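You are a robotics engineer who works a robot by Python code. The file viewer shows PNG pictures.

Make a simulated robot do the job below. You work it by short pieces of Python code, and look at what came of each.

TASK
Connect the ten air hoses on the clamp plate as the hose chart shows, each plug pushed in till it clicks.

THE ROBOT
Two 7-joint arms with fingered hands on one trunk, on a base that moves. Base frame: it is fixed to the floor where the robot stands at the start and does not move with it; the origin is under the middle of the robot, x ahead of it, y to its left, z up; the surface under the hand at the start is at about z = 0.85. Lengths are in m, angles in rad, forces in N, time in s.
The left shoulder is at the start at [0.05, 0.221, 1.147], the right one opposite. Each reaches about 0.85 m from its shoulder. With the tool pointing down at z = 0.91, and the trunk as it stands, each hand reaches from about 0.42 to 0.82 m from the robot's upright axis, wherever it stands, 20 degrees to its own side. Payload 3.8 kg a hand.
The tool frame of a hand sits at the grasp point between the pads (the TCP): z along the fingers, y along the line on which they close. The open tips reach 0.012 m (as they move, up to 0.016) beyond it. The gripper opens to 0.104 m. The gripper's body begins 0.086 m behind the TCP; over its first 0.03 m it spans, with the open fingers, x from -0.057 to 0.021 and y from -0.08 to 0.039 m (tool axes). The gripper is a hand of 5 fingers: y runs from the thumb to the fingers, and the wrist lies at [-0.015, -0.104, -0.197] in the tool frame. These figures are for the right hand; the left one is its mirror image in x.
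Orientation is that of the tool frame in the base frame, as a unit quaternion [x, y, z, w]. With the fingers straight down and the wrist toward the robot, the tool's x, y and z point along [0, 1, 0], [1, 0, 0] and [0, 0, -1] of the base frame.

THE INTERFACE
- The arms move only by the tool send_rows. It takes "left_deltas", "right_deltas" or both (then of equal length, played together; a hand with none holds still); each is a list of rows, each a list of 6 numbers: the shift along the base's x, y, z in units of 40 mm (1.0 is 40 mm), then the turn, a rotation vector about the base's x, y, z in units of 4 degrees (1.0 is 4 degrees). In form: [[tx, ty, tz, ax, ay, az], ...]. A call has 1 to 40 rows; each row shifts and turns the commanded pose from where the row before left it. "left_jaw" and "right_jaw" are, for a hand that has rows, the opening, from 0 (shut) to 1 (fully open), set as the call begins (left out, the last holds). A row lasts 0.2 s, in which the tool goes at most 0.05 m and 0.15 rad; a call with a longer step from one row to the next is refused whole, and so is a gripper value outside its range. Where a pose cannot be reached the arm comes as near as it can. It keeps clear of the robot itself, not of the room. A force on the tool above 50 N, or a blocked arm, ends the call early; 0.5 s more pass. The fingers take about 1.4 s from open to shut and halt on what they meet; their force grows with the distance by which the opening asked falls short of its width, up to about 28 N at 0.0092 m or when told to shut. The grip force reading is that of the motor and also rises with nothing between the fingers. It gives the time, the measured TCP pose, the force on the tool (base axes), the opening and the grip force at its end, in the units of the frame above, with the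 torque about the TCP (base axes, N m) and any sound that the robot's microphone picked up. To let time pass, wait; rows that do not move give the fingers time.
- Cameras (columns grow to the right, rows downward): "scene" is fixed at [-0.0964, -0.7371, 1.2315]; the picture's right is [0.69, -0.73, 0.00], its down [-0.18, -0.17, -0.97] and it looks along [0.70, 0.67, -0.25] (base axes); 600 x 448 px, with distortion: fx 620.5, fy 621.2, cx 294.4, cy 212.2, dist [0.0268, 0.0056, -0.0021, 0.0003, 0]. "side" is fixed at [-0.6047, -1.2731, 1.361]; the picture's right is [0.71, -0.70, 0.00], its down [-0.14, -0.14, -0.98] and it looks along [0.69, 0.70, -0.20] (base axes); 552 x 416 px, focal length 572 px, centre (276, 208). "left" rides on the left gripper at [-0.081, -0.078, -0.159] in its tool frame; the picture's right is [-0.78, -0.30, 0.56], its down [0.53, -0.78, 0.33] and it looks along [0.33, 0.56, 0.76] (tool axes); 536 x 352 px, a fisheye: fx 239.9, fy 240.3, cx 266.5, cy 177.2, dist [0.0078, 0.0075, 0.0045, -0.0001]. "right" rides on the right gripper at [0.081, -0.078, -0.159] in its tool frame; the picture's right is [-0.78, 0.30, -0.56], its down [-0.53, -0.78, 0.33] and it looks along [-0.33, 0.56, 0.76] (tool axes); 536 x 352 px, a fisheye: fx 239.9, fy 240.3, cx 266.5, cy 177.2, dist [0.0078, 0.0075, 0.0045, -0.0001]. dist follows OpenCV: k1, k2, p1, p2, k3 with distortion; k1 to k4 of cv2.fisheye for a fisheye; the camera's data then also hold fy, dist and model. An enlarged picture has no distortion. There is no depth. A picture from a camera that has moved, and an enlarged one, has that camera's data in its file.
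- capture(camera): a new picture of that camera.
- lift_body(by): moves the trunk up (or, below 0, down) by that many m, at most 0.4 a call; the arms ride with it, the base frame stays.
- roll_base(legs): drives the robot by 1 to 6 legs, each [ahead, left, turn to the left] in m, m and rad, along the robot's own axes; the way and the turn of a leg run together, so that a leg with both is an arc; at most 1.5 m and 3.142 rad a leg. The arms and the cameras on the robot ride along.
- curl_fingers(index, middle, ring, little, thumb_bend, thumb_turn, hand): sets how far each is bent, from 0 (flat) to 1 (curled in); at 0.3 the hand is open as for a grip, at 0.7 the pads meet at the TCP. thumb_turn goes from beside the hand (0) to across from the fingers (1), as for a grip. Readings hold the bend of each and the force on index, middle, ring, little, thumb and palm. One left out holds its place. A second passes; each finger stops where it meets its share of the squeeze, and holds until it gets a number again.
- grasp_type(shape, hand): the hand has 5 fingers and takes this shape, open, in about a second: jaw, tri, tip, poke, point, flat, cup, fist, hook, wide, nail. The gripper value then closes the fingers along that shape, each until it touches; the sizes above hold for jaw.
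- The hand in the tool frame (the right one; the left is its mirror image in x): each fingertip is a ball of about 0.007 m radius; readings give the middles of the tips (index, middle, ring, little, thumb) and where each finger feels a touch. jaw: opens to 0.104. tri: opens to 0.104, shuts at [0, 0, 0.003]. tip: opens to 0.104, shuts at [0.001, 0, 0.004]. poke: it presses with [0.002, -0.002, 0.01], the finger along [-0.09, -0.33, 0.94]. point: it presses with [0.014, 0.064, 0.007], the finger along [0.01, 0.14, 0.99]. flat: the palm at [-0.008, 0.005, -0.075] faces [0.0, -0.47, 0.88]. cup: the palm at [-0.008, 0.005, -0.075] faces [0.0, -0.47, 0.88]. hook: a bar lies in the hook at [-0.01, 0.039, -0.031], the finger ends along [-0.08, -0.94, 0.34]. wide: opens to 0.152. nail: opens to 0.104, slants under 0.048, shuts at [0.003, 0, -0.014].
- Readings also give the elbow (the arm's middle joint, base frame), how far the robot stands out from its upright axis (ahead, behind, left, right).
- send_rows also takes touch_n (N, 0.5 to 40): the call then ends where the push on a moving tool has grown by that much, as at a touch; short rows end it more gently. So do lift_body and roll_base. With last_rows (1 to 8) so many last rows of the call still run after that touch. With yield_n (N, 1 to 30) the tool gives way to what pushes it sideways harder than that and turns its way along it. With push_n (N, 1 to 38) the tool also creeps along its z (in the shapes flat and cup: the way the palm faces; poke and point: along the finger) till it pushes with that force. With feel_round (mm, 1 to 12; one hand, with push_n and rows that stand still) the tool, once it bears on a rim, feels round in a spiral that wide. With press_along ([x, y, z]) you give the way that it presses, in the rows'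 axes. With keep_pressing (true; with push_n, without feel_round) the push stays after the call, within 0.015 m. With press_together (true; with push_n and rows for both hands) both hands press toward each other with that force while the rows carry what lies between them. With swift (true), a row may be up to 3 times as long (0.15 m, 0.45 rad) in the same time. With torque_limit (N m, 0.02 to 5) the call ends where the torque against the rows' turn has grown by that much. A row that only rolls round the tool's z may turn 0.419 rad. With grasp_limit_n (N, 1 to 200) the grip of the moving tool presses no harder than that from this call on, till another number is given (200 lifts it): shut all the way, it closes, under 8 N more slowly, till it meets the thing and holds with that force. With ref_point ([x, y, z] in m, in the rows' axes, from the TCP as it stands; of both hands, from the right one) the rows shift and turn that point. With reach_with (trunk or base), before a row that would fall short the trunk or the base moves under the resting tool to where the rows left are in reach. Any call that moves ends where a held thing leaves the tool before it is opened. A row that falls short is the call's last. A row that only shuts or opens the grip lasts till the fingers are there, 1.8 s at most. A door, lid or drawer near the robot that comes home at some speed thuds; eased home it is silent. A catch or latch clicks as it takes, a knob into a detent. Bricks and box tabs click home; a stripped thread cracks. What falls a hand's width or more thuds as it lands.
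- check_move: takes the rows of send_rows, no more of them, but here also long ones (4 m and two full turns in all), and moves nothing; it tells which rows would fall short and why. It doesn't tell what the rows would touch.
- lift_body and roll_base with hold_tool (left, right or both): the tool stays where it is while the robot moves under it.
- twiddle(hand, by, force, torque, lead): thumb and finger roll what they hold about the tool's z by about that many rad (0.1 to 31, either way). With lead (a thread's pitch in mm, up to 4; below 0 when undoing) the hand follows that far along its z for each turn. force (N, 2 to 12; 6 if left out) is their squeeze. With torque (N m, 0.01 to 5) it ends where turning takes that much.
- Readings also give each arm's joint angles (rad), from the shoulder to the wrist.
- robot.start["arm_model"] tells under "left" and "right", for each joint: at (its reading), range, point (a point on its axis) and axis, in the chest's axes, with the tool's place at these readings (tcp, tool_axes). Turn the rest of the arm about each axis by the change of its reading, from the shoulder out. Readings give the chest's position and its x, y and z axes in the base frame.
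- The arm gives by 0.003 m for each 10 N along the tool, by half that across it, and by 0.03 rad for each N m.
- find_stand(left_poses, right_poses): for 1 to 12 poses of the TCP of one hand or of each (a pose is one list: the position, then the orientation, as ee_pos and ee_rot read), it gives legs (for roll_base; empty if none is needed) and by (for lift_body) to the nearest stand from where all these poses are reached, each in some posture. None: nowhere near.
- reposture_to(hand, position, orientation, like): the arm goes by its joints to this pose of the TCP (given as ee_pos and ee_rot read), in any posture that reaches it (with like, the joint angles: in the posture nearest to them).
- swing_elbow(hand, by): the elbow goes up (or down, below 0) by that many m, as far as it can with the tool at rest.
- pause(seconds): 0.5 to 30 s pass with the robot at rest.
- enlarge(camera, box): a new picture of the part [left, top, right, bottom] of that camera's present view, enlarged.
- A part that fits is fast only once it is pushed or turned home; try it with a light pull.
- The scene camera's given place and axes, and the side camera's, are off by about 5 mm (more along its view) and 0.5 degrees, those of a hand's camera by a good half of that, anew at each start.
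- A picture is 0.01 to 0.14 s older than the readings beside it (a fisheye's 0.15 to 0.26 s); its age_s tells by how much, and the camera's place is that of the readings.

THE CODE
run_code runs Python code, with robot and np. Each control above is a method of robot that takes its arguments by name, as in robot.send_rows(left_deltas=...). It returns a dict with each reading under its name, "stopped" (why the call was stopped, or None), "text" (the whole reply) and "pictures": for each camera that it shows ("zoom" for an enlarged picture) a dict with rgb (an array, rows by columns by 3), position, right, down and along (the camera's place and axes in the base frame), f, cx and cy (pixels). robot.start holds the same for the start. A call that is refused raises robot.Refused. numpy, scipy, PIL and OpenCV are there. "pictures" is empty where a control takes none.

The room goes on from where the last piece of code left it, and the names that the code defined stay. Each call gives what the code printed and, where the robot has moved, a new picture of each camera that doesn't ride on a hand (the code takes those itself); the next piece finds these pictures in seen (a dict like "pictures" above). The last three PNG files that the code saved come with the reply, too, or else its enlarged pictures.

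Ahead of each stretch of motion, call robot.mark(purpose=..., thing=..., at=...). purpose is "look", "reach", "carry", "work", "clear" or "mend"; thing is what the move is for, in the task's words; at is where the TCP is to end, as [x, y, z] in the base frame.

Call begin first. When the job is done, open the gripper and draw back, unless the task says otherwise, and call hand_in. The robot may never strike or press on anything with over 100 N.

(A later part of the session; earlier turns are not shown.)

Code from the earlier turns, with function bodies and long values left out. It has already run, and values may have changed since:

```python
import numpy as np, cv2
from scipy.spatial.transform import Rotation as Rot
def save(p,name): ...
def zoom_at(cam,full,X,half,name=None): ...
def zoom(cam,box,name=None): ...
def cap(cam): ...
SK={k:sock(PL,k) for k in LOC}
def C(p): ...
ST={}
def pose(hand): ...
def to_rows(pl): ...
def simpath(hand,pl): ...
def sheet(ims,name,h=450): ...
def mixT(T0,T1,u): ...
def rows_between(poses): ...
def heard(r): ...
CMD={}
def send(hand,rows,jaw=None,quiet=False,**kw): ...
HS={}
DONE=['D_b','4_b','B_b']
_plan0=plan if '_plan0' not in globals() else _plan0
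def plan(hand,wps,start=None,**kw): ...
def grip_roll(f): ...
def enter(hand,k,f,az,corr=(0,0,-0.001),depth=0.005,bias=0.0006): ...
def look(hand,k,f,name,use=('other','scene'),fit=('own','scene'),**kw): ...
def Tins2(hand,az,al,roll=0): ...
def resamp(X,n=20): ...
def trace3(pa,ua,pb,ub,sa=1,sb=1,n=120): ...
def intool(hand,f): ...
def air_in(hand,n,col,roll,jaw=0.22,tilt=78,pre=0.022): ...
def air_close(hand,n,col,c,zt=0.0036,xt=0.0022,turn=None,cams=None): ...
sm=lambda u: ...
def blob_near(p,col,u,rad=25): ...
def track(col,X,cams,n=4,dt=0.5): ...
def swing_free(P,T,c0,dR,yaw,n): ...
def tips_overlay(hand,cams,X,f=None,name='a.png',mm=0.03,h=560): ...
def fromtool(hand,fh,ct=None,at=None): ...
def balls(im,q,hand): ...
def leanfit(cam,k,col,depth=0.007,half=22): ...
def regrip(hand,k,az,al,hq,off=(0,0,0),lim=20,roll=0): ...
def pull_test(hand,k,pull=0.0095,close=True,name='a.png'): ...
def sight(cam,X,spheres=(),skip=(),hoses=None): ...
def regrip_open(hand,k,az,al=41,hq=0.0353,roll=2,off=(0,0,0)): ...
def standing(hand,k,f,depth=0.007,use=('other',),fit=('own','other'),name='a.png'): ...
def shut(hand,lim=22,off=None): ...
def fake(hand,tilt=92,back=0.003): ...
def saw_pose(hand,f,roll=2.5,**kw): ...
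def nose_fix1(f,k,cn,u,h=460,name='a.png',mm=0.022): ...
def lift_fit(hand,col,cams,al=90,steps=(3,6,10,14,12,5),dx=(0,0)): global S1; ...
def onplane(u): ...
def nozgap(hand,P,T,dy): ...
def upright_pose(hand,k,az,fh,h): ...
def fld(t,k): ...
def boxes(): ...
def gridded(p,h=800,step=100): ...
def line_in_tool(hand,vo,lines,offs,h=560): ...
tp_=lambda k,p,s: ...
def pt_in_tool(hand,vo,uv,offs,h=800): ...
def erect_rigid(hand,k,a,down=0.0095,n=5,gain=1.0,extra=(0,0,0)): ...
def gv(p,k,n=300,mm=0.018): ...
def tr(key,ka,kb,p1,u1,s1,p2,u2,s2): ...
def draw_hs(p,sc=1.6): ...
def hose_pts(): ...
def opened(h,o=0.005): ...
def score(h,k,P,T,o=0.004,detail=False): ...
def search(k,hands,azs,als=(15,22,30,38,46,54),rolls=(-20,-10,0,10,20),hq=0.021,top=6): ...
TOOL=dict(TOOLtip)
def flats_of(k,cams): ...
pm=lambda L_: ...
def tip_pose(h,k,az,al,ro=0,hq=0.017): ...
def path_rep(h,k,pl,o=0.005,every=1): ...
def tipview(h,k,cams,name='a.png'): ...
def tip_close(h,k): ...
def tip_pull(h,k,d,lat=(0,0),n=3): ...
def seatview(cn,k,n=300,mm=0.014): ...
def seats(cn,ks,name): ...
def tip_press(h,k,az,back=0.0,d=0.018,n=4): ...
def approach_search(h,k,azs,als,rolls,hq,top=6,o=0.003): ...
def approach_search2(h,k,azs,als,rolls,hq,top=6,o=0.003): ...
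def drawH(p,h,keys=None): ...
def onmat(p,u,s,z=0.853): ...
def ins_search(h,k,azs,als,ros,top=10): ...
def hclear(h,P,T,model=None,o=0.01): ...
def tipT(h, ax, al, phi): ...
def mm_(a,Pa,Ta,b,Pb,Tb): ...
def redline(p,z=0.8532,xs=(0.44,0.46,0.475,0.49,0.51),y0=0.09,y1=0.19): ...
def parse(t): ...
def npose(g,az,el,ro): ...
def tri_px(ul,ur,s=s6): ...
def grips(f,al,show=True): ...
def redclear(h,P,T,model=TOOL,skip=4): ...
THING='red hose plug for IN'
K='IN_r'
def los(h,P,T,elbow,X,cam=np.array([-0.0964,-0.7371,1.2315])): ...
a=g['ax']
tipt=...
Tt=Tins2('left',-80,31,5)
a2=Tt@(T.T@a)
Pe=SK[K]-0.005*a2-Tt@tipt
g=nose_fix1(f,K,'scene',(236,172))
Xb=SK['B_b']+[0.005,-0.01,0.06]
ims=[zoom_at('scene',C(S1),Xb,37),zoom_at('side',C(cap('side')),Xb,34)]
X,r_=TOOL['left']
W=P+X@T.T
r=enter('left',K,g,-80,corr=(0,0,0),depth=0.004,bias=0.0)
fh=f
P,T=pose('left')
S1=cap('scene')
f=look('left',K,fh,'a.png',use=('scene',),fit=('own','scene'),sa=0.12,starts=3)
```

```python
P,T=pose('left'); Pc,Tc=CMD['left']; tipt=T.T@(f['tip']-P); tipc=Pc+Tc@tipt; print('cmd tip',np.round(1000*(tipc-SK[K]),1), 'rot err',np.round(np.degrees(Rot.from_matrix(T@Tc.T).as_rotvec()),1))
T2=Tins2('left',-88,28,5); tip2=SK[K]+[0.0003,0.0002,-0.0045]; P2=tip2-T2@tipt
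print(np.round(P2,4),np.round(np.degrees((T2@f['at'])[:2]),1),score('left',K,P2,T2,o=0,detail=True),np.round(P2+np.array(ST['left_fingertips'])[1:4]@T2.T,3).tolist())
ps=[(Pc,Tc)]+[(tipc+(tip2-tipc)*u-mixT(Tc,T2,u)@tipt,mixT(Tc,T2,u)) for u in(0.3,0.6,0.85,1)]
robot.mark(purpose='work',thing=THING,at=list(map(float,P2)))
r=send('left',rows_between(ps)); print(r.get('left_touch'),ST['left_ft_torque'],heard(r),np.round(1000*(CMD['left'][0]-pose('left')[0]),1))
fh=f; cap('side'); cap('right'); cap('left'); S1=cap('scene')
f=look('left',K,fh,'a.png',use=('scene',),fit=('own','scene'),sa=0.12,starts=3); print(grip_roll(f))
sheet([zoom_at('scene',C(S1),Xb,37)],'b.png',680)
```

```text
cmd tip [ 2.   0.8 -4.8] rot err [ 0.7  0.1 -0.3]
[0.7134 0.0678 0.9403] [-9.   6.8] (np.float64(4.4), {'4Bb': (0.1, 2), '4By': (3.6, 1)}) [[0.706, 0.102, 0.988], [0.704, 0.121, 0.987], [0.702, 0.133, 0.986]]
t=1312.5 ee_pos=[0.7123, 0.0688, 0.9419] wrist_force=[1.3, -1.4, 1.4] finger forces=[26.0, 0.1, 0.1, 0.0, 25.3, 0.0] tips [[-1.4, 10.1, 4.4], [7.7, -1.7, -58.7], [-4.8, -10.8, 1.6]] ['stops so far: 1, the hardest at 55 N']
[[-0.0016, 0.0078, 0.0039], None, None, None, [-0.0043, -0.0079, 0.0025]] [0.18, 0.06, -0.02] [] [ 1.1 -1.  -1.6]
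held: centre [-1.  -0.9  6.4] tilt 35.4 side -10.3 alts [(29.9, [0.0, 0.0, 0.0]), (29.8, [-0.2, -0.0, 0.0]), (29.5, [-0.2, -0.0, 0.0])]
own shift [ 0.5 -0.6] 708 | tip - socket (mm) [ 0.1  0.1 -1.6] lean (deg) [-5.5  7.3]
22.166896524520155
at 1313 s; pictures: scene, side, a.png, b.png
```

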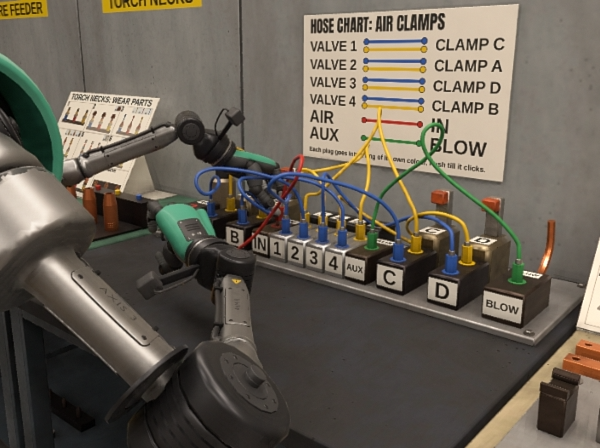

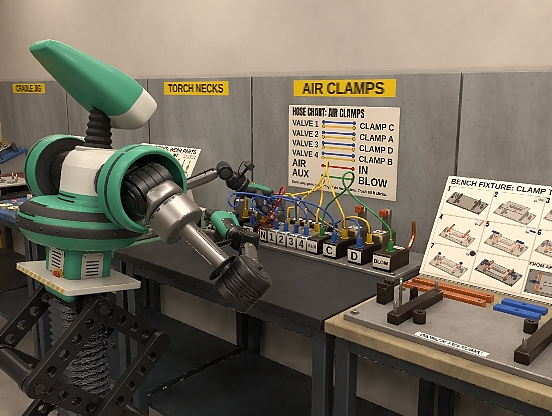

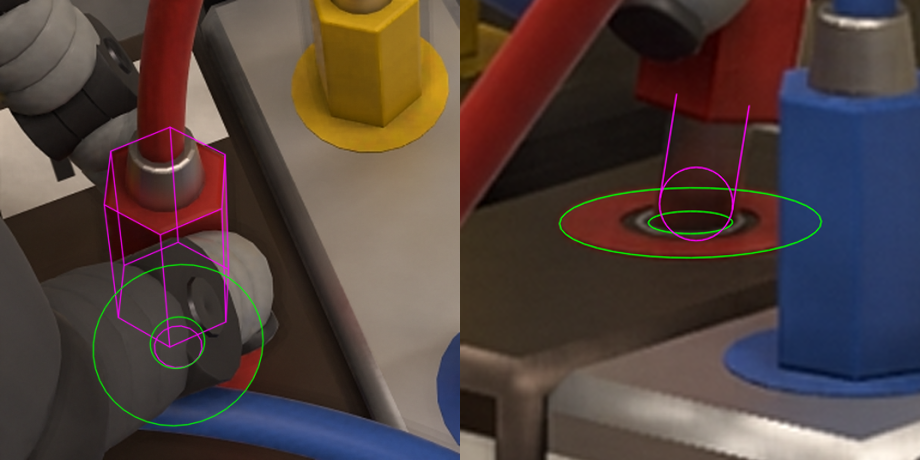

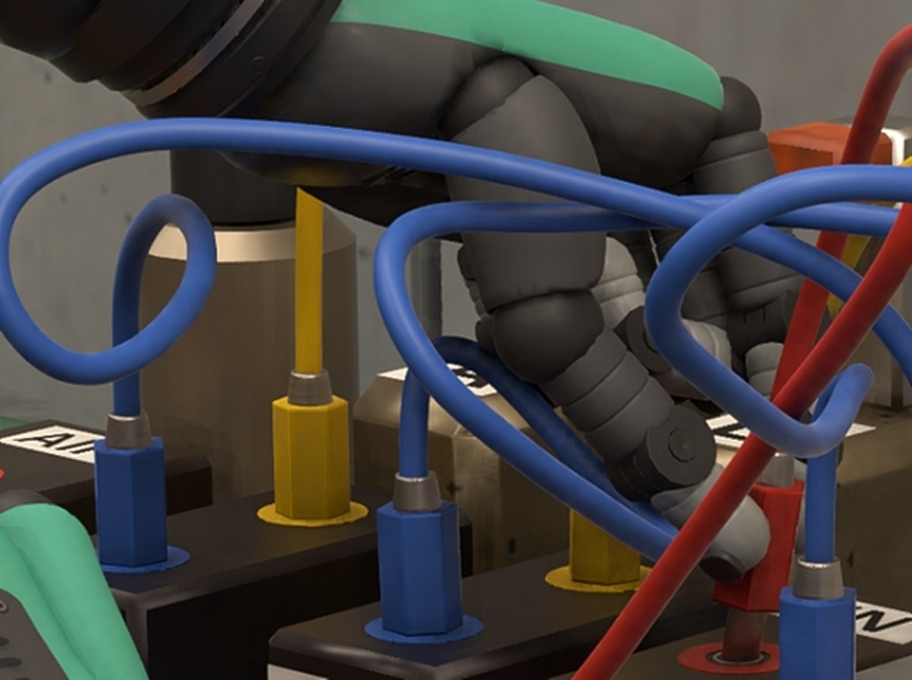

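```python
a=f['ax']; lat=np.r_[a[:2]*0.030*1.15,0]; print(np.round(lat*1000,1),SK[K])
st_=[lat*0.35+[0,0,-0.002],lat*0.35+[0,0,-0.0015],lat*0.3+[0,0,-0.002],np.array([0,0,-0.003])]
robot.mark(purpose='work',thing=THING,at=list(map(float,pose('left')[0]+np.sum(st_,0))))
r=send('left',[[*map(float,d/0.04),0,0,0] for d in st_]); print(r.get('left_touch'),ST['left_ft_torque'],heard(r),np.round(1000*(CMD['left'][0]-pose('left')[0]),1))
fh=f; cap('side'); cap('right'); cap('left'); S1=cap('scene')
f=look('left',K,fh,'a.png',use=('scene',),fit=('own','scene'),sa=0.12,starts=3); print(grip_roll(f))
```

```text
[-3.3  4.4  0. ] [0.7088255  0.06885916 0.91167767]
t=1314.3 ee_pos=[0.7087, 0.0696, 0.9377] wrist_force=[5.3, -4.4, 8.6] finger forces=[28.0, 0.0, 0.0, 0.1, 24.6, 0.0] tips [[-0.1, 12.2, 5.6], [7.7, -1.7, -58.7], [-3.2, -11.0, 2.7]] ['stops so far: 1, the hardest at 55 N']
[[-0.0011, 0.0078, 0.0052], None, None, None, [-0.0032, -0.0059, 0.002]] [0.32, 0.02, -0.09] [] [ 1.4  2.6 -5.9]
held: centre [1.3 1.8 6.1] tilt 30.6 side -9.7 alts [(26.0, [0.0, 0.0, 0.0]), (25.4, [1.2, 1.0, 0.3]), (25.3, [0.9, 0.8, 0.2])]
own shift [1.6 0.5] 695 | tip - socket (mm) [-1.4 -0.2 -6.7] lean (deg) [-4.3  2.7]
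22.261417166661914
at 1314 s; pictures: scene, side, a.png
```

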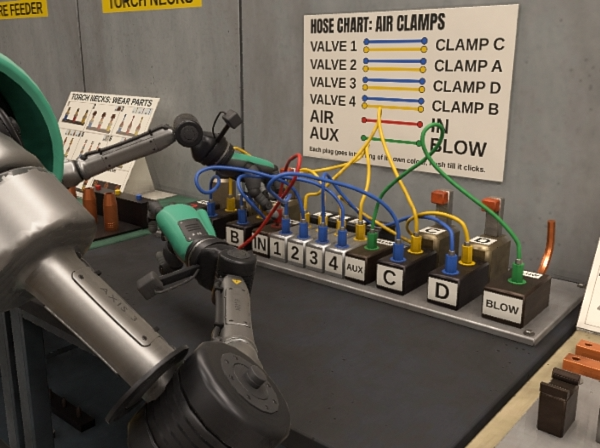

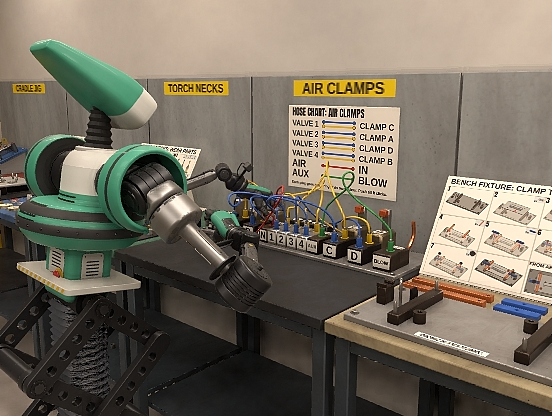

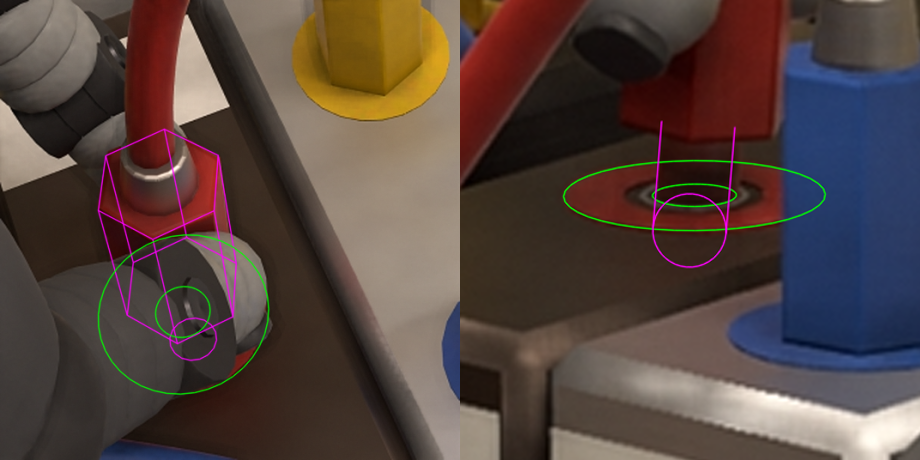

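```python
z0=pose('left')[0][2]
robot.mark(purpose='work',thing=THING,at=list(map(float,pose('left')[0]-[0,0,0.007])))
r=send('left',[[0.0003/0.04,-0.0002/0.04,-0.004/0.04,0,0,0]]*4); print('sank %.1f'%(1000*(z0-pose('left')[0][2])),heard(r),r.get('left_touch'),ST['left_ft_torque'])
cap('side'); S1=cap('scene')
save(np.hstack([seatview('scene',K,450,0.02),seatview('scene','B_b',450),seatview('scene','B_y',450),seatview('scene','1_b',450)]),'a.png'); sheet([zoom_at('scene',C(S1),Xb,37)],'b.png',680)
```

```text
t=1315.3 ee_pos=[0.7102, 0.0703, 0.9332] wrist_force=[2.4, -2.5, 24.8] finger forces=[27.3, 0.0, 0.0, 0.1, 28.6, 0.1] tips [[-0.8, 11.1, 5.2], [7.7, -1.7, -58.7], [-5.3, -11.3, 1.7]] ['stops so far: 1, the hardest at 55 N']
sank 4.5 [] [[-0.0017, 0.0073, 0.0048], None, None, None, [-0.0041, -0.0064, 0.0024]] [0.33, 0.11, -0.18]
at 1315 s; pictures: scene, side, a.png, b.png
```

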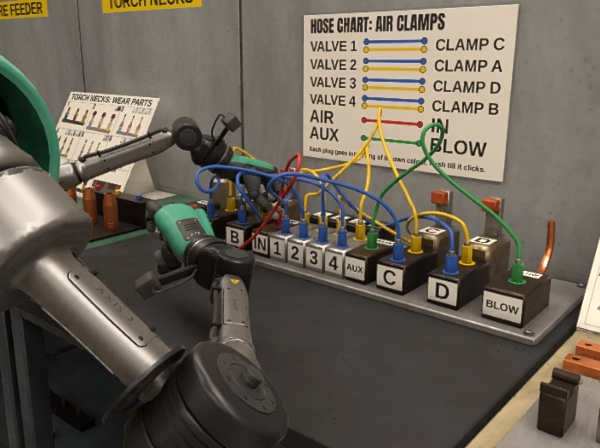

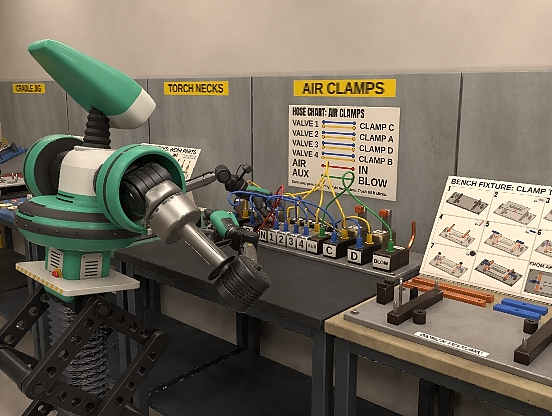

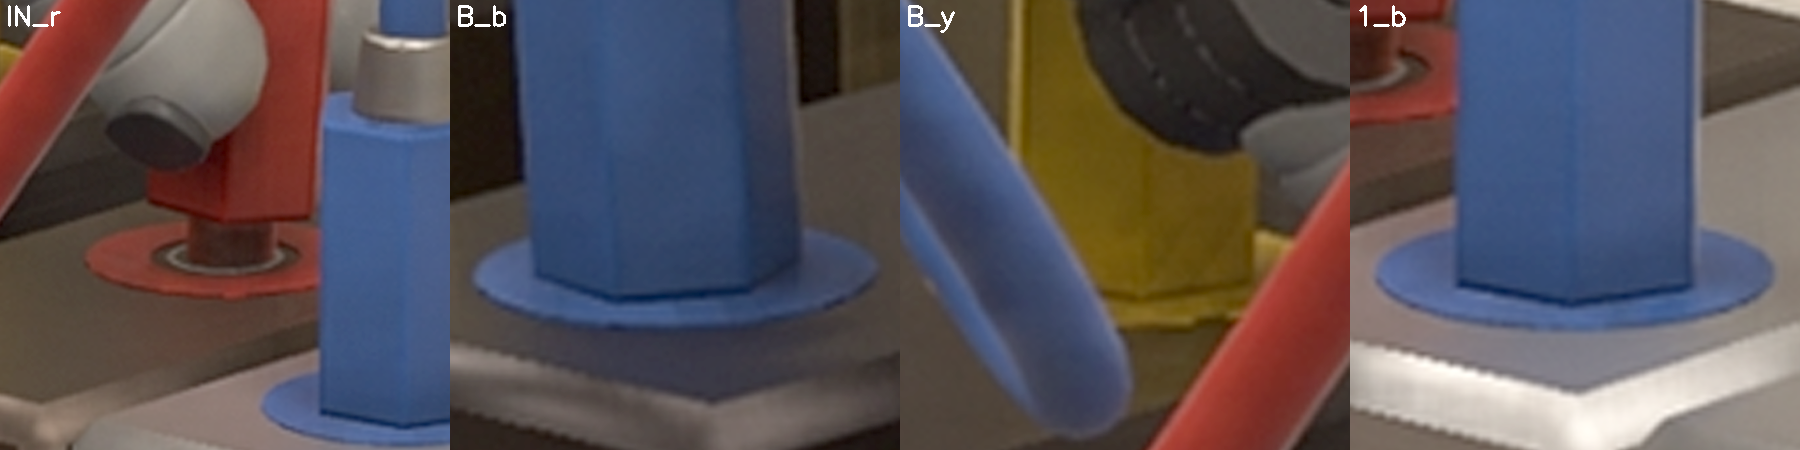

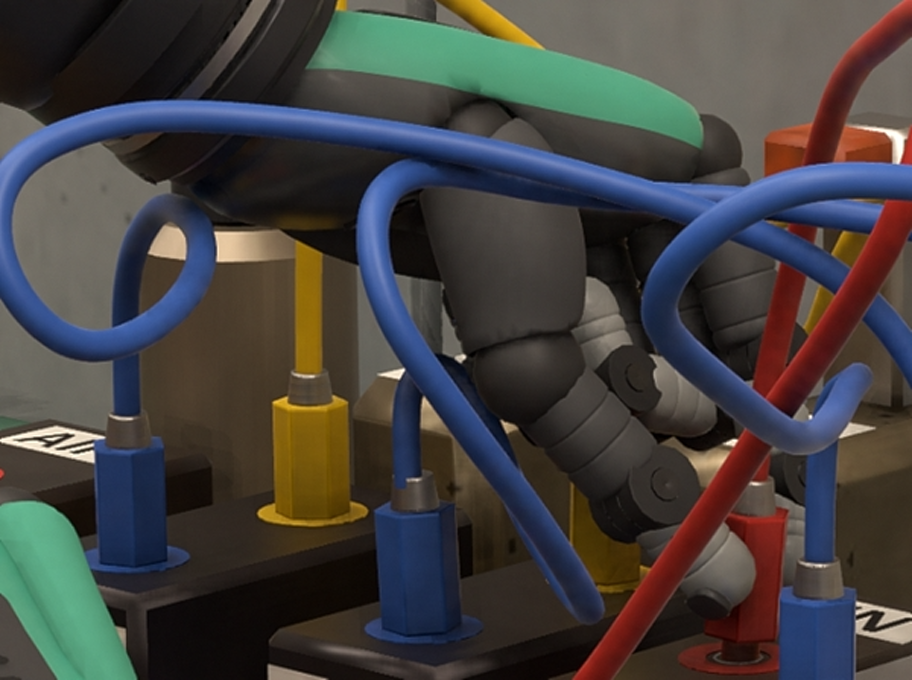

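```python
fh=f; cap('left'); f=look('left',K,fh,'a.png',use=('scene',),fit=('own','scene'),sa=0.08,starts=3)
z0=pose('left')[0][2]
r=send('left',[[-0.0008/0.04,0.0007/0.04,-0.001/0.04,0,0,0]]*2); print('sank %.1f'%(1000*(z0-pose('left')[0][2])),heard(r),r.get('left_touch'),ST['left_ft_torque'])
cap('side'); S1=cap('scene')
save(np.hstack([seatview('scene',K,450,0.02),seatview('scene','B_b',450)]),'b.png')
```

```text
held: centre [-0.5 -0.4  4.1] tilt 31.3 side -9.9 alts [(36.1, [0.0, 0.0, 0.0]), (35.6, [-0.0, -0.0, 0.0]), (35.4, [-0.0, -0.0, 0.0])]
own shift [-0.   0.3] 624 | tip - socket (mm) [-0.4  0.2 -8.8] lean (deg) [-3.9  3. ]
t=1316.2 ee_pos=[0.7095, 0.0711, 0.9286] wrist_force=[6.1, -2.6, 21.0] finger forces=[28.4, 0.0, 0.1, 0.0, 27.4, 0.1] tips [[-1.4, 12.2, 4.8], [7.7, -1.7, -58.7], [-4.9, -10.1, 2.1]] ['heard: snap', 'stops so far: 1, the hardest at 55 N']
sank 4.6 ['heard: snap'] [[-0.001, 0.0071, 0.0052], None, None, None, [-0.0047, -0.0061, 0.002]] [0.4, 0.13, -0.23]
at 1316 s; pictures: scene, side, a.png, b.png
```

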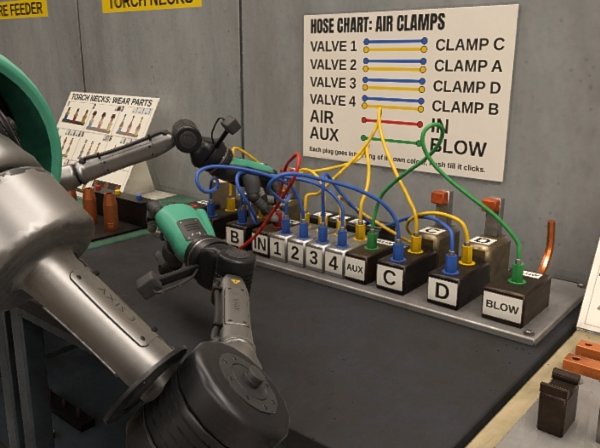

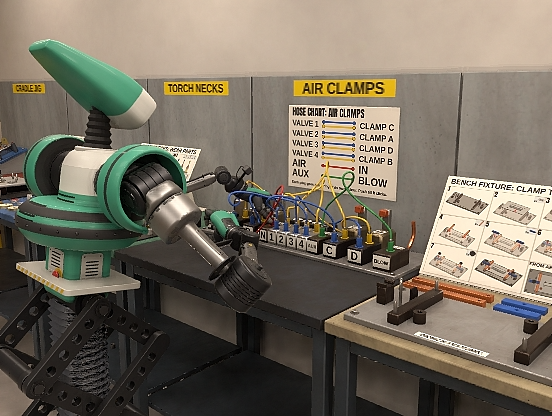

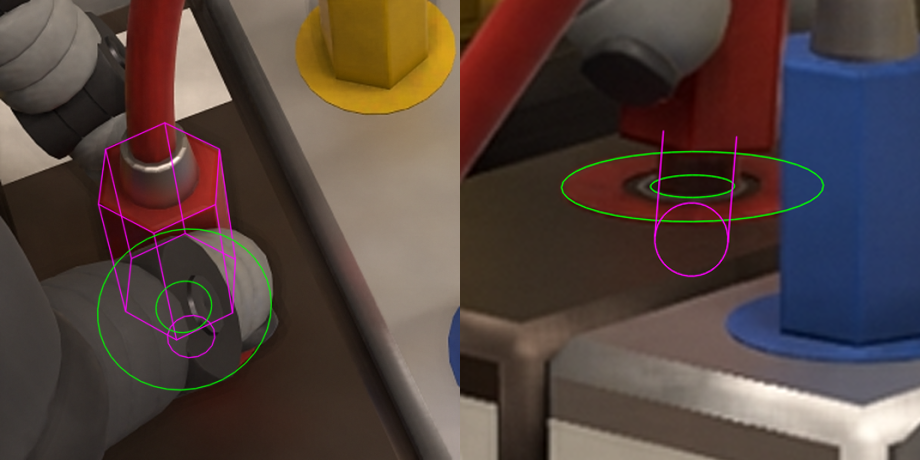

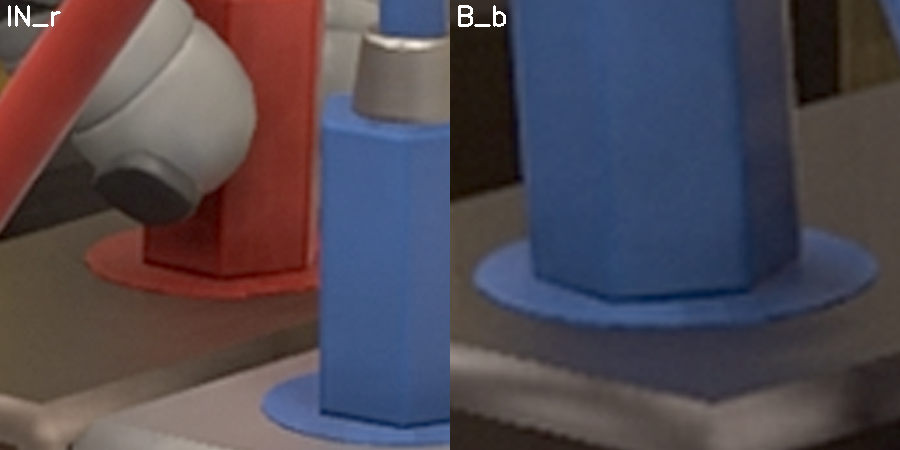

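```python
P,T=pose('left'); Pc,Tc=CMD['left']; print(np.round(1000*(Pc-P),1))
r=send('left',rows_between([(Pc,Tc),((Pc+P)/2,Tc),(P+[0.0005,0,-0.001],Tc),(P+[0.0005,0,0.002],Tc)])+[[0]*6]*2); print('rise %.1f'%(1000*(pose('left')[0][2]-P[2])),r.get('left_mean force'),ST['left_ft_torque'],heard(r))
DONE.append(K) if isinstance(DONE,list) else DONE.add(K)
cap('side'); cap('right'); cap('left'); pL=Lp=cap('left'); pR=Rp=cap('right'); S1=cap('scene')
save(np.hstack([seatview('scene',K,450,0.02),seatview('scene','B_b',450)]),'a.png')
save(gridded(pL,1000),'b.png'); pS=zoom('scene',[150,110,410,304]); save(gridded(pS,1000),'c.png')
```

```text
[  0.2   1.7 -14.8]
t=1317.3 ee_pos=[0.7088, 0.0704, 0.9293] wrist_force=[5.5, -1.5, 0.5] finger forces=[27.2, 0.0, 0.0, 0.0, 25.1, 0.0] tips [[-1.4, 12.2, 4.8], [7.7, -1.7, -58.7], [-3.6, -11.4, 2.5]] ['stops so far: 1, the hardest at 55 N']
rise 0.7 [4.5, -1.77, 0.93] [0.34, 0.07, -0.1] []
at 1317 s; pictures: scene, side, a.png, b.png, c.png
```

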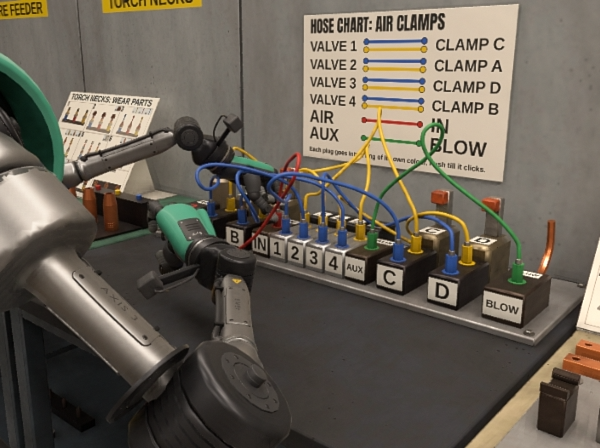

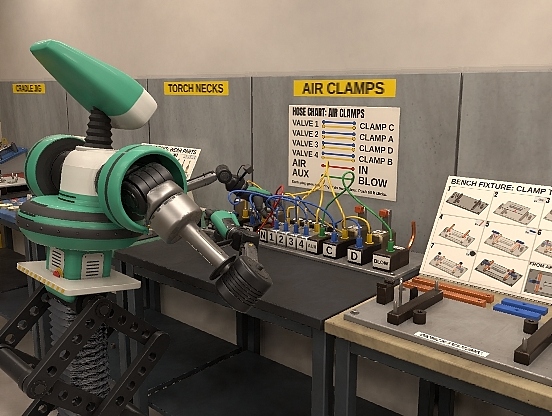

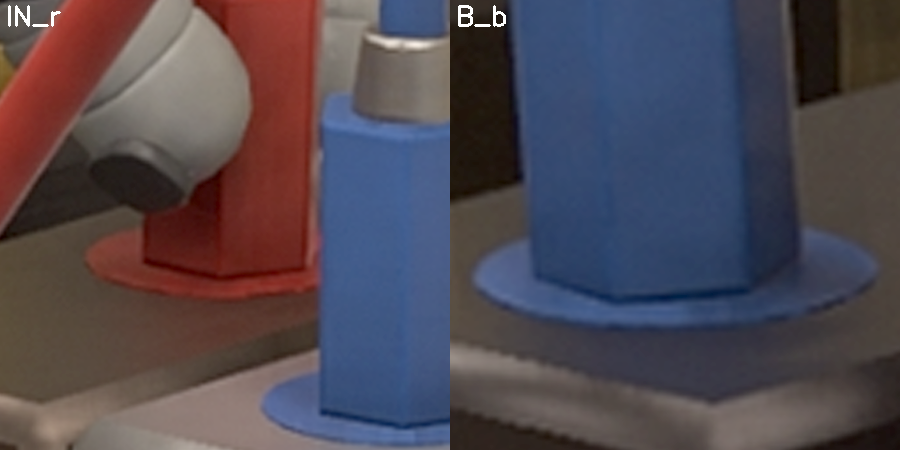

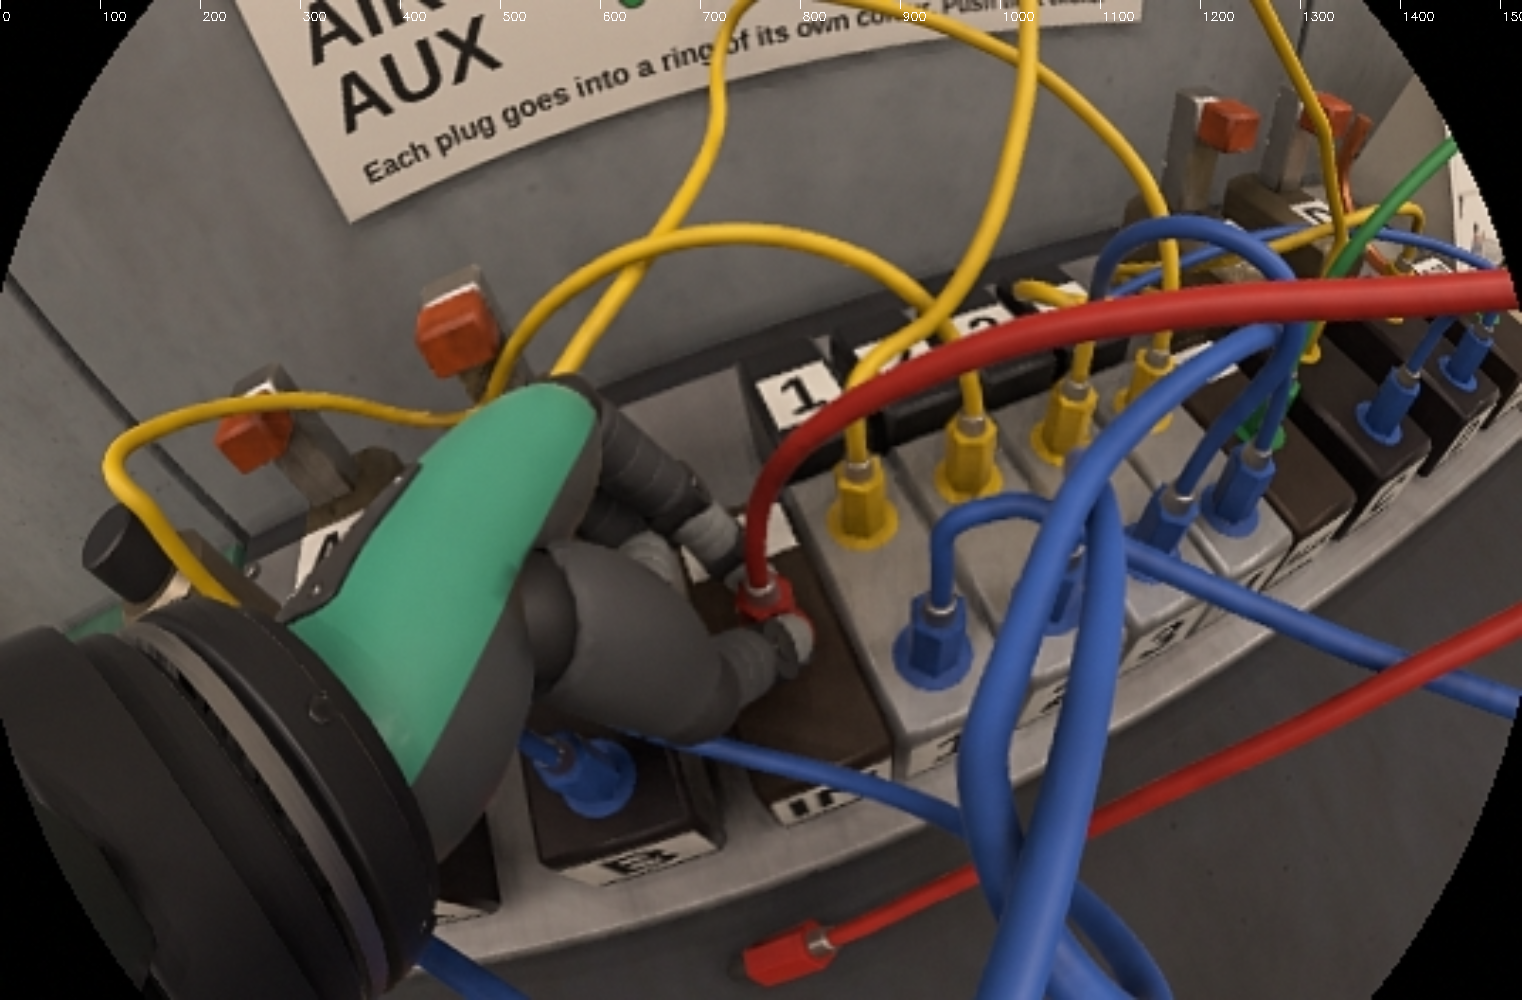

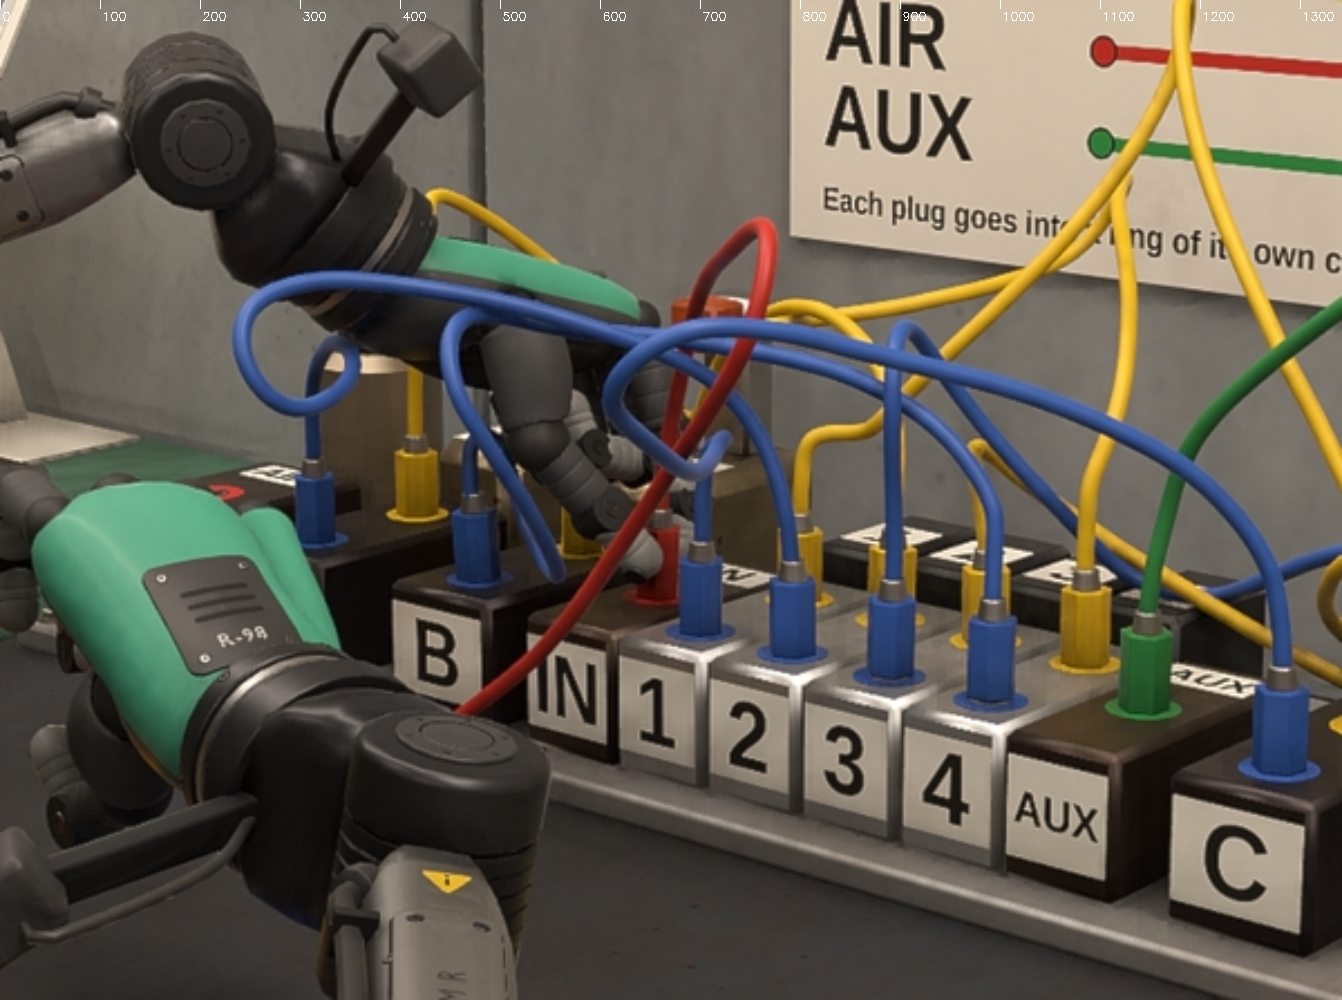

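```python
P,T=pose('left'); Pc,Tc=CMD['left']
Tw=Tins2('left',-112,22,0)
wpsL=[(P+[0.004,0.012,0.05],T),(np.array([0.70,0.10,1.05]),mixT(T,Tw,0.1)),(np.array([0.63,0.17,1.085]),mixT(T,Tw,0.55)),(np.array([0.55,0.235,1.075]),Tw)]
plL=_plan0('left',[(P+[0.001,0.006,0.018],T)]+wpsL,v=0.028,start=(P,T)); sl=simpath('left',plL); print(len(plL[0]),np.round(sl[-1][0],2),min(abs(x[0][5]) for x in sl))
for p_,t_ in plL[0]: print(np.round(p_,3),hclear('left',p_,t_,{'left':opened('left',0.005)}))
print(np.round(Tw,2))
```

```text
14 [ 1.1   0.87 -0.4   1.76  1.44 -1.55  0.35] 1.0517041309377368
[0.709 0.073 0.937] ({'2Ab': 7, '4Bb': 2, '1Cy': 33, '4By': 0}, 13)
[0.711 0.078 0.956] ({'2Ab': 26, '4Bb': -2, '1Cy': 39, '4By': 5, '2Ay': 33}, 33)
[0.711 0.084 0.983] ({'4Bb': -7, '4By': 13, '2Ay': 30}, 54)
[0.707 0.09  1.01 ] ({'4Bb': 13, '4By': 26, '2Ay': 31}, 60)
[0.701 0.098 1.035] ({'4Bb': 39, '2Ay': 38}, 73)
[0.69  0.11  1.053] ({}, 88)
[0.672 0.128 1.064] ({}, 107)
[0.654 0.146 1.073] ({}, 127)
[0.635 0.165 1.081] ({}, 146)
[0.614 0.183 1.083] ({}, 163)
[0.593 0.2   1.08 ] ({}, 164)
[0.572 0.218 1.078] ({}, 168)
[0.556 0.23  1.076] ({}, 172)
[0.55  0.235 1.075] ({}, 174)
[[ 0.35  0.93 -0.14]
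 [ 0.86 -0.37 -0.35]
 [-0.37  0.   -0.93]]
at 1317 s; pictures: none, as the robot has not moved
```

```python
robot.mark(purpose='clear',thing=THING,at=list(map(float,plL[0][-1][0])))
P0=P+[-0.001,0,-0.002]
r=send('left',rows_between([(Pc,Tc),(P0,T),(P0,T),(P,T)])+to_rows(plL),jaw=0.2,grasp_limit_n=200); print(r['stopped'],heard(r))
cap('side'); cap('right'); cap('left'); pL=Lp=cap('left'); pR=Rp=cap('right'); S1=cap('scene')
seats('scene',['IN_r','B_b','B_y','1_b','A_b','2_b'],'a.png')
save(gridded(pL,1000),'b.png'); pS=zoom('scene',[170,110,430,304]); save(gridded(pS,1000),'c.png')
```

```text
t=1321.2 ee_pos=[0.5491, 0.2345, 1.075] wrist_force=[-0.1, 0.6, 0.6] finger forces=[0.1, 0.0, 0.1, 0.1, 0.0, 0.0] tips [[-0.6, 18.4, 4.2], [8.7, -4.5, -47.0], [-0.1, -18.2, 3.6]] ['stops so far: 1, the hardest at 55 N']
None []
at 1321 s; pictures: scene, side, a.png, b.png, c.png
```

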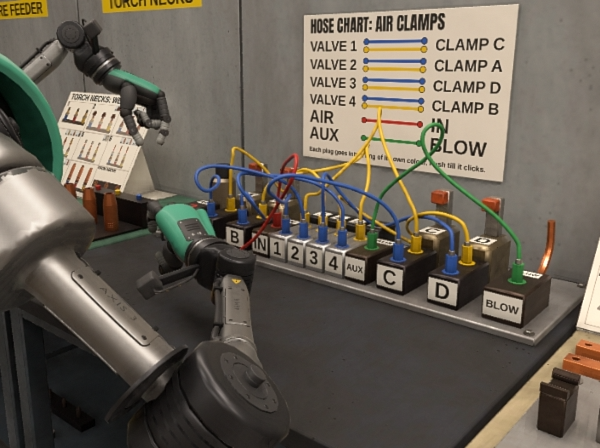

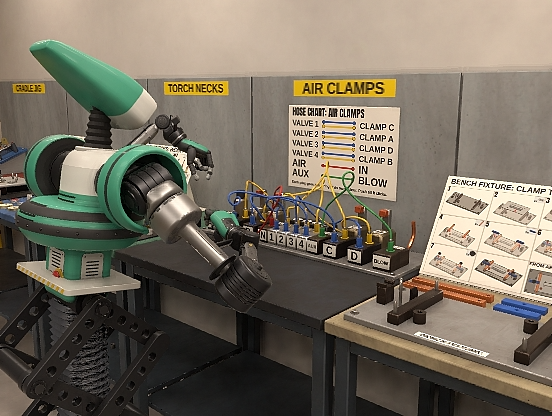

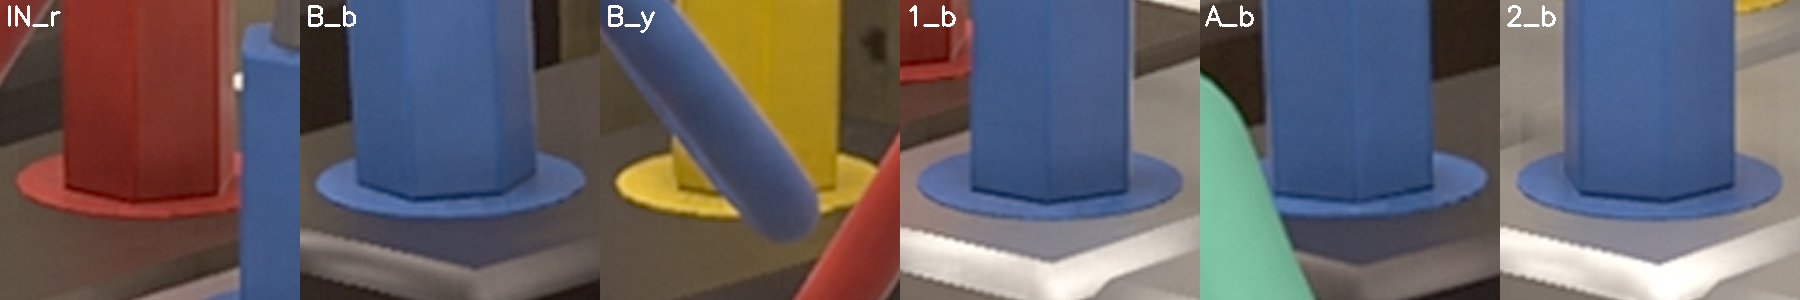

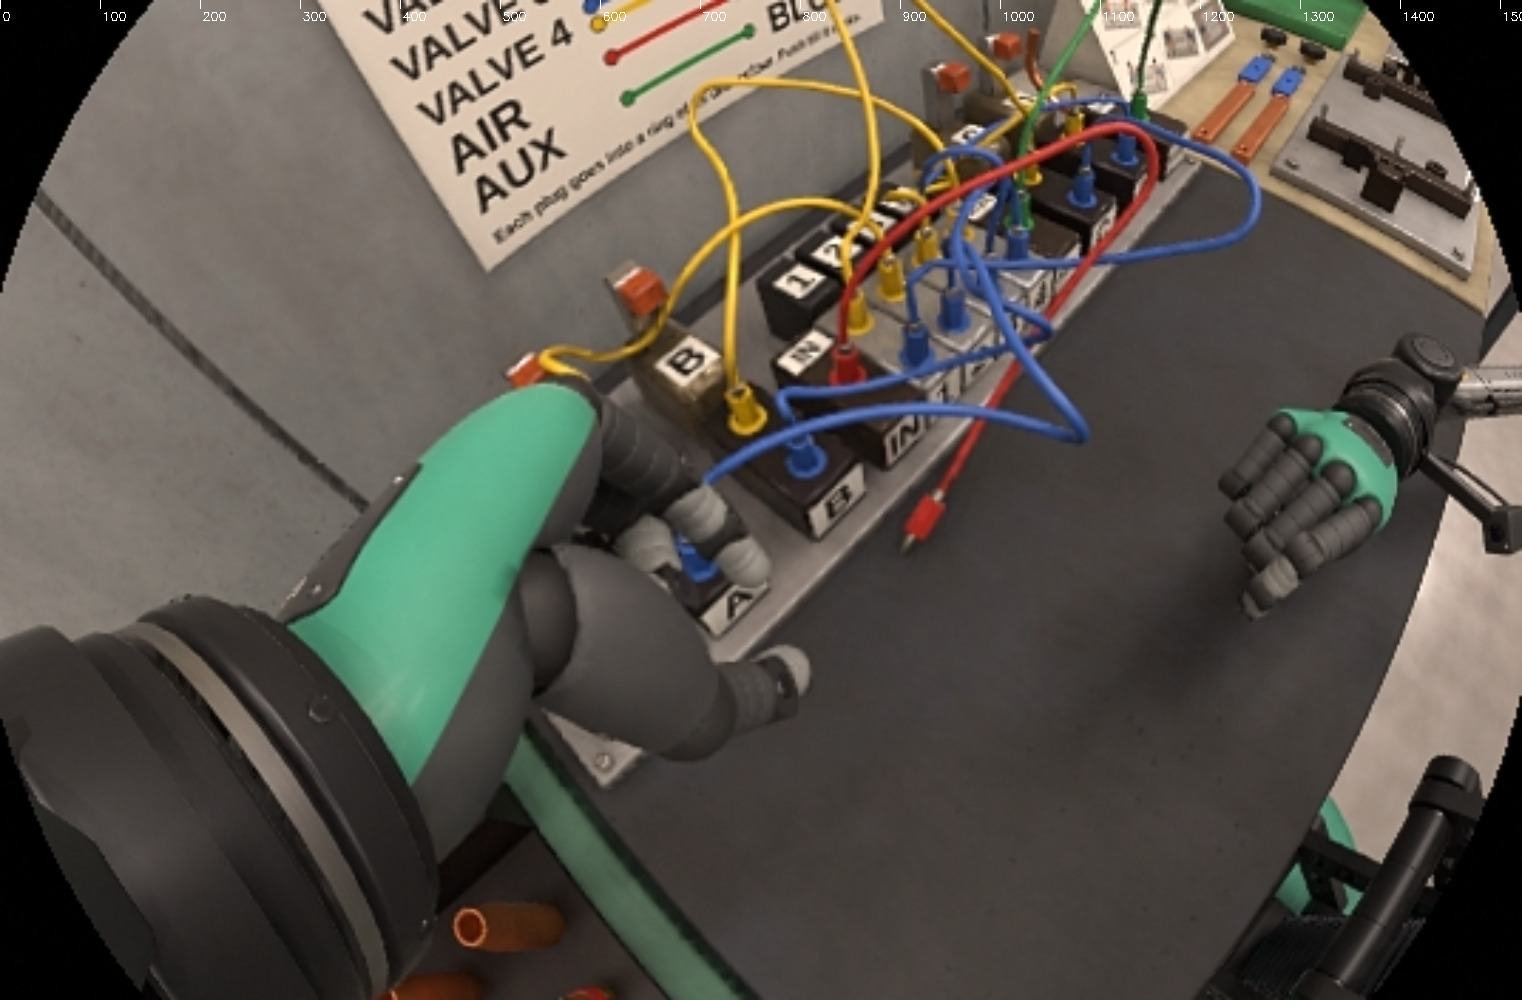

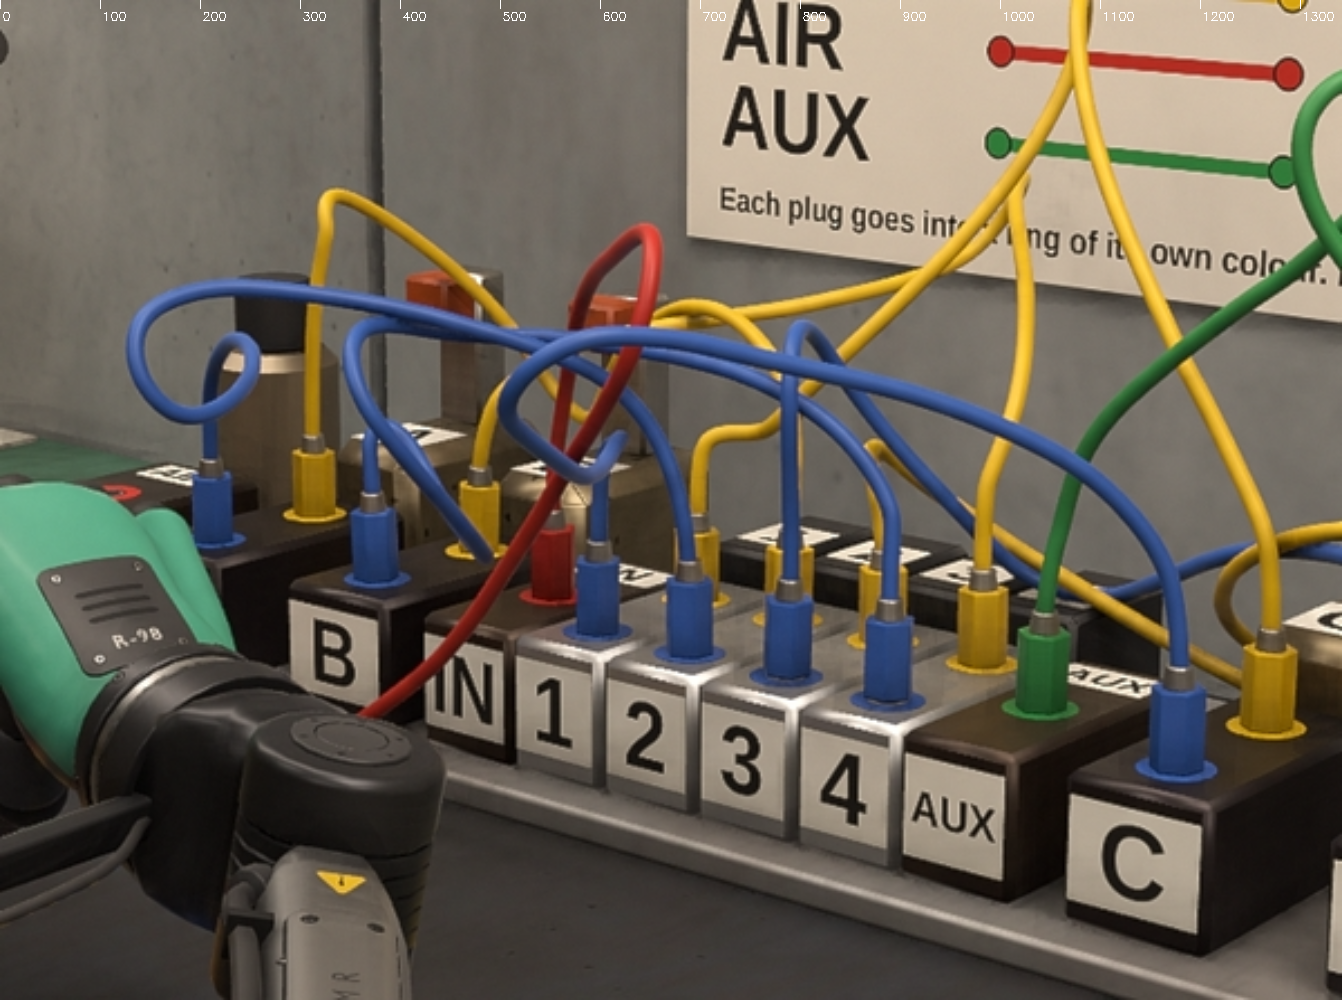

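```python
sS=447/1000; sL=352/1000
tr('2Ab','2_b','A_b',pS,[(683,500),(660,440),(615,385),(540,345),(440,318),(330,296),(240,287),(170,302),(135,345),(150,395),(195,415),(240,395),(252,362),(236,340),(215,365)],sS,
   pL,[(950,272),(965,262),(985,285),(1010,335),(1050,390),(1080,425),(1075,437),(1020,422),(940,410),(860,415),(780,438),(720,470),(695,500)],sL)
tr('4Bb','4_b','B_b',pS,[(888,520),(865,455),(800,395),(720,362),(620,345),(520,335),(430,325),(380,327),(352,355),(365,400),(420,470),(470,535),(485,552),(450,510),(400,440),(378,428),(370,450)],sS,
   pL,[(1015,200),(990,185),(965,210),(960,245),(985,285),(1025,312),(1048,328),(1020,343),(950,360),(880,380),(830,392),(795,393),(783,405)],sL)
tr('1Cb','1_b','C_b',pS,[(600,490),(612,450),(622,436),(600,470),(560,462),(520,435),(508,400),(535,360),(600,335),(700,340),(830,372),(980,415),(1090,475),(1155,560)],sS,
   pL,[(912,285),(930,267),(990,265),(1080,262),(1170,252),(1235,235),(1255,200),(1235,165),(1185,135),(1140,120),(1100,128),(1087,150)],sL)
HP,HSS,HID=hose_pts()
save(gridded(pR,1000),'a.png')
Xr=trace3(pS,[tp_('IN_r',pS,sS),(563,400),(577,310),(600,265),(640,232),(655,255),(645,320),(615,390),(570,455),(520,550),(460,630),(410,685),(365,715)],pL,[tp_('IN_r',pL,sL),(848,290),(880,245),(940,200),(1020,165),(1090,135),(1125,127),(1150,145),(1150,185),(1110,240),(1060,305),(1010,375),(970,440),(950,475)],sS,sL)
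print(np.round(resamp(Xr,16),3).tolist())
```

```text
len 0.480 mean miss 0.0025
2Ab [[0.689, -0.017, 0.953], [0.673, -0.004, 0.99], [0.651, 0.023, 1.016], [0.618, 0.046, 1.032], [0.584, 0.073, 1.04], [0.545, 0.086, 1.036], [0.552, 0.083, 1.003], [0.591, 0.099, 1.002], [0.62, 0.131, 1.006], [0.644, 0.167, 1.002], [0.662, 0.202, 0.985], [0.675, 0.224, 0.95]]
len 0.484 mean miss 0.0010
4Bb [[0.693, -0.101, 0.953], [0.703, -0.079, 0.988], [0.684, -0.049, 1.013], [0.67, -0.008, 1.02], [0.645, 0.027, 1.023], [0.607, 0.047, 1.028], [0.59, 0.028, 1.0], [0.616, 0.026, 0.969], [0.645, 0.056, 0.958], [0.677, 0.075, 0.936], [0.688, 0.107, 0.947], [0.681, 0.135, 0.953]]
len 0.484 mean miss 0.0007
1Cb [[0.687, 0.025, 0.953], [0.676, 0.004, 0.984], [0.64, -0.022, 0.985], [0.605, -0.045, 0.995], [0.569, -0.065, 1.01], [0.537, -0.086, 1.032], [0.552, -0.113, 1.054], [0.588, -0.137, 1.047], [0.623, -0.16, 1.034], [0.658, -0.178, 1.017], [0.682, -0.201, 0.992], [0.698, -0.209, 0.953]]
len 0.483 mean miss 0.0007
[[0.709, 0.068, 0.952], [0.706, 0.06, 0.983], [0.694, 0.045, 1.009], [0.68, 0.026, 1.03], [0.662, 0.002, 1.044], [0.643, -0.021, 1.055], [0.625, -0.046, 1.066], [0.609, -0.072, 1.069], [0.593, -0.085, 1.048], [0.594, -0.068, 1.021], [0.602, -0.045, 1.0], [0.609, -0.024, 0.976], [0.614, -0.003, 0.952], [0.618, 0.019, 0.93], [0.619, 0.042, 0.907], [0.618, 0.068, 0.888]]
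at 1321 s; pictures: a.png
```

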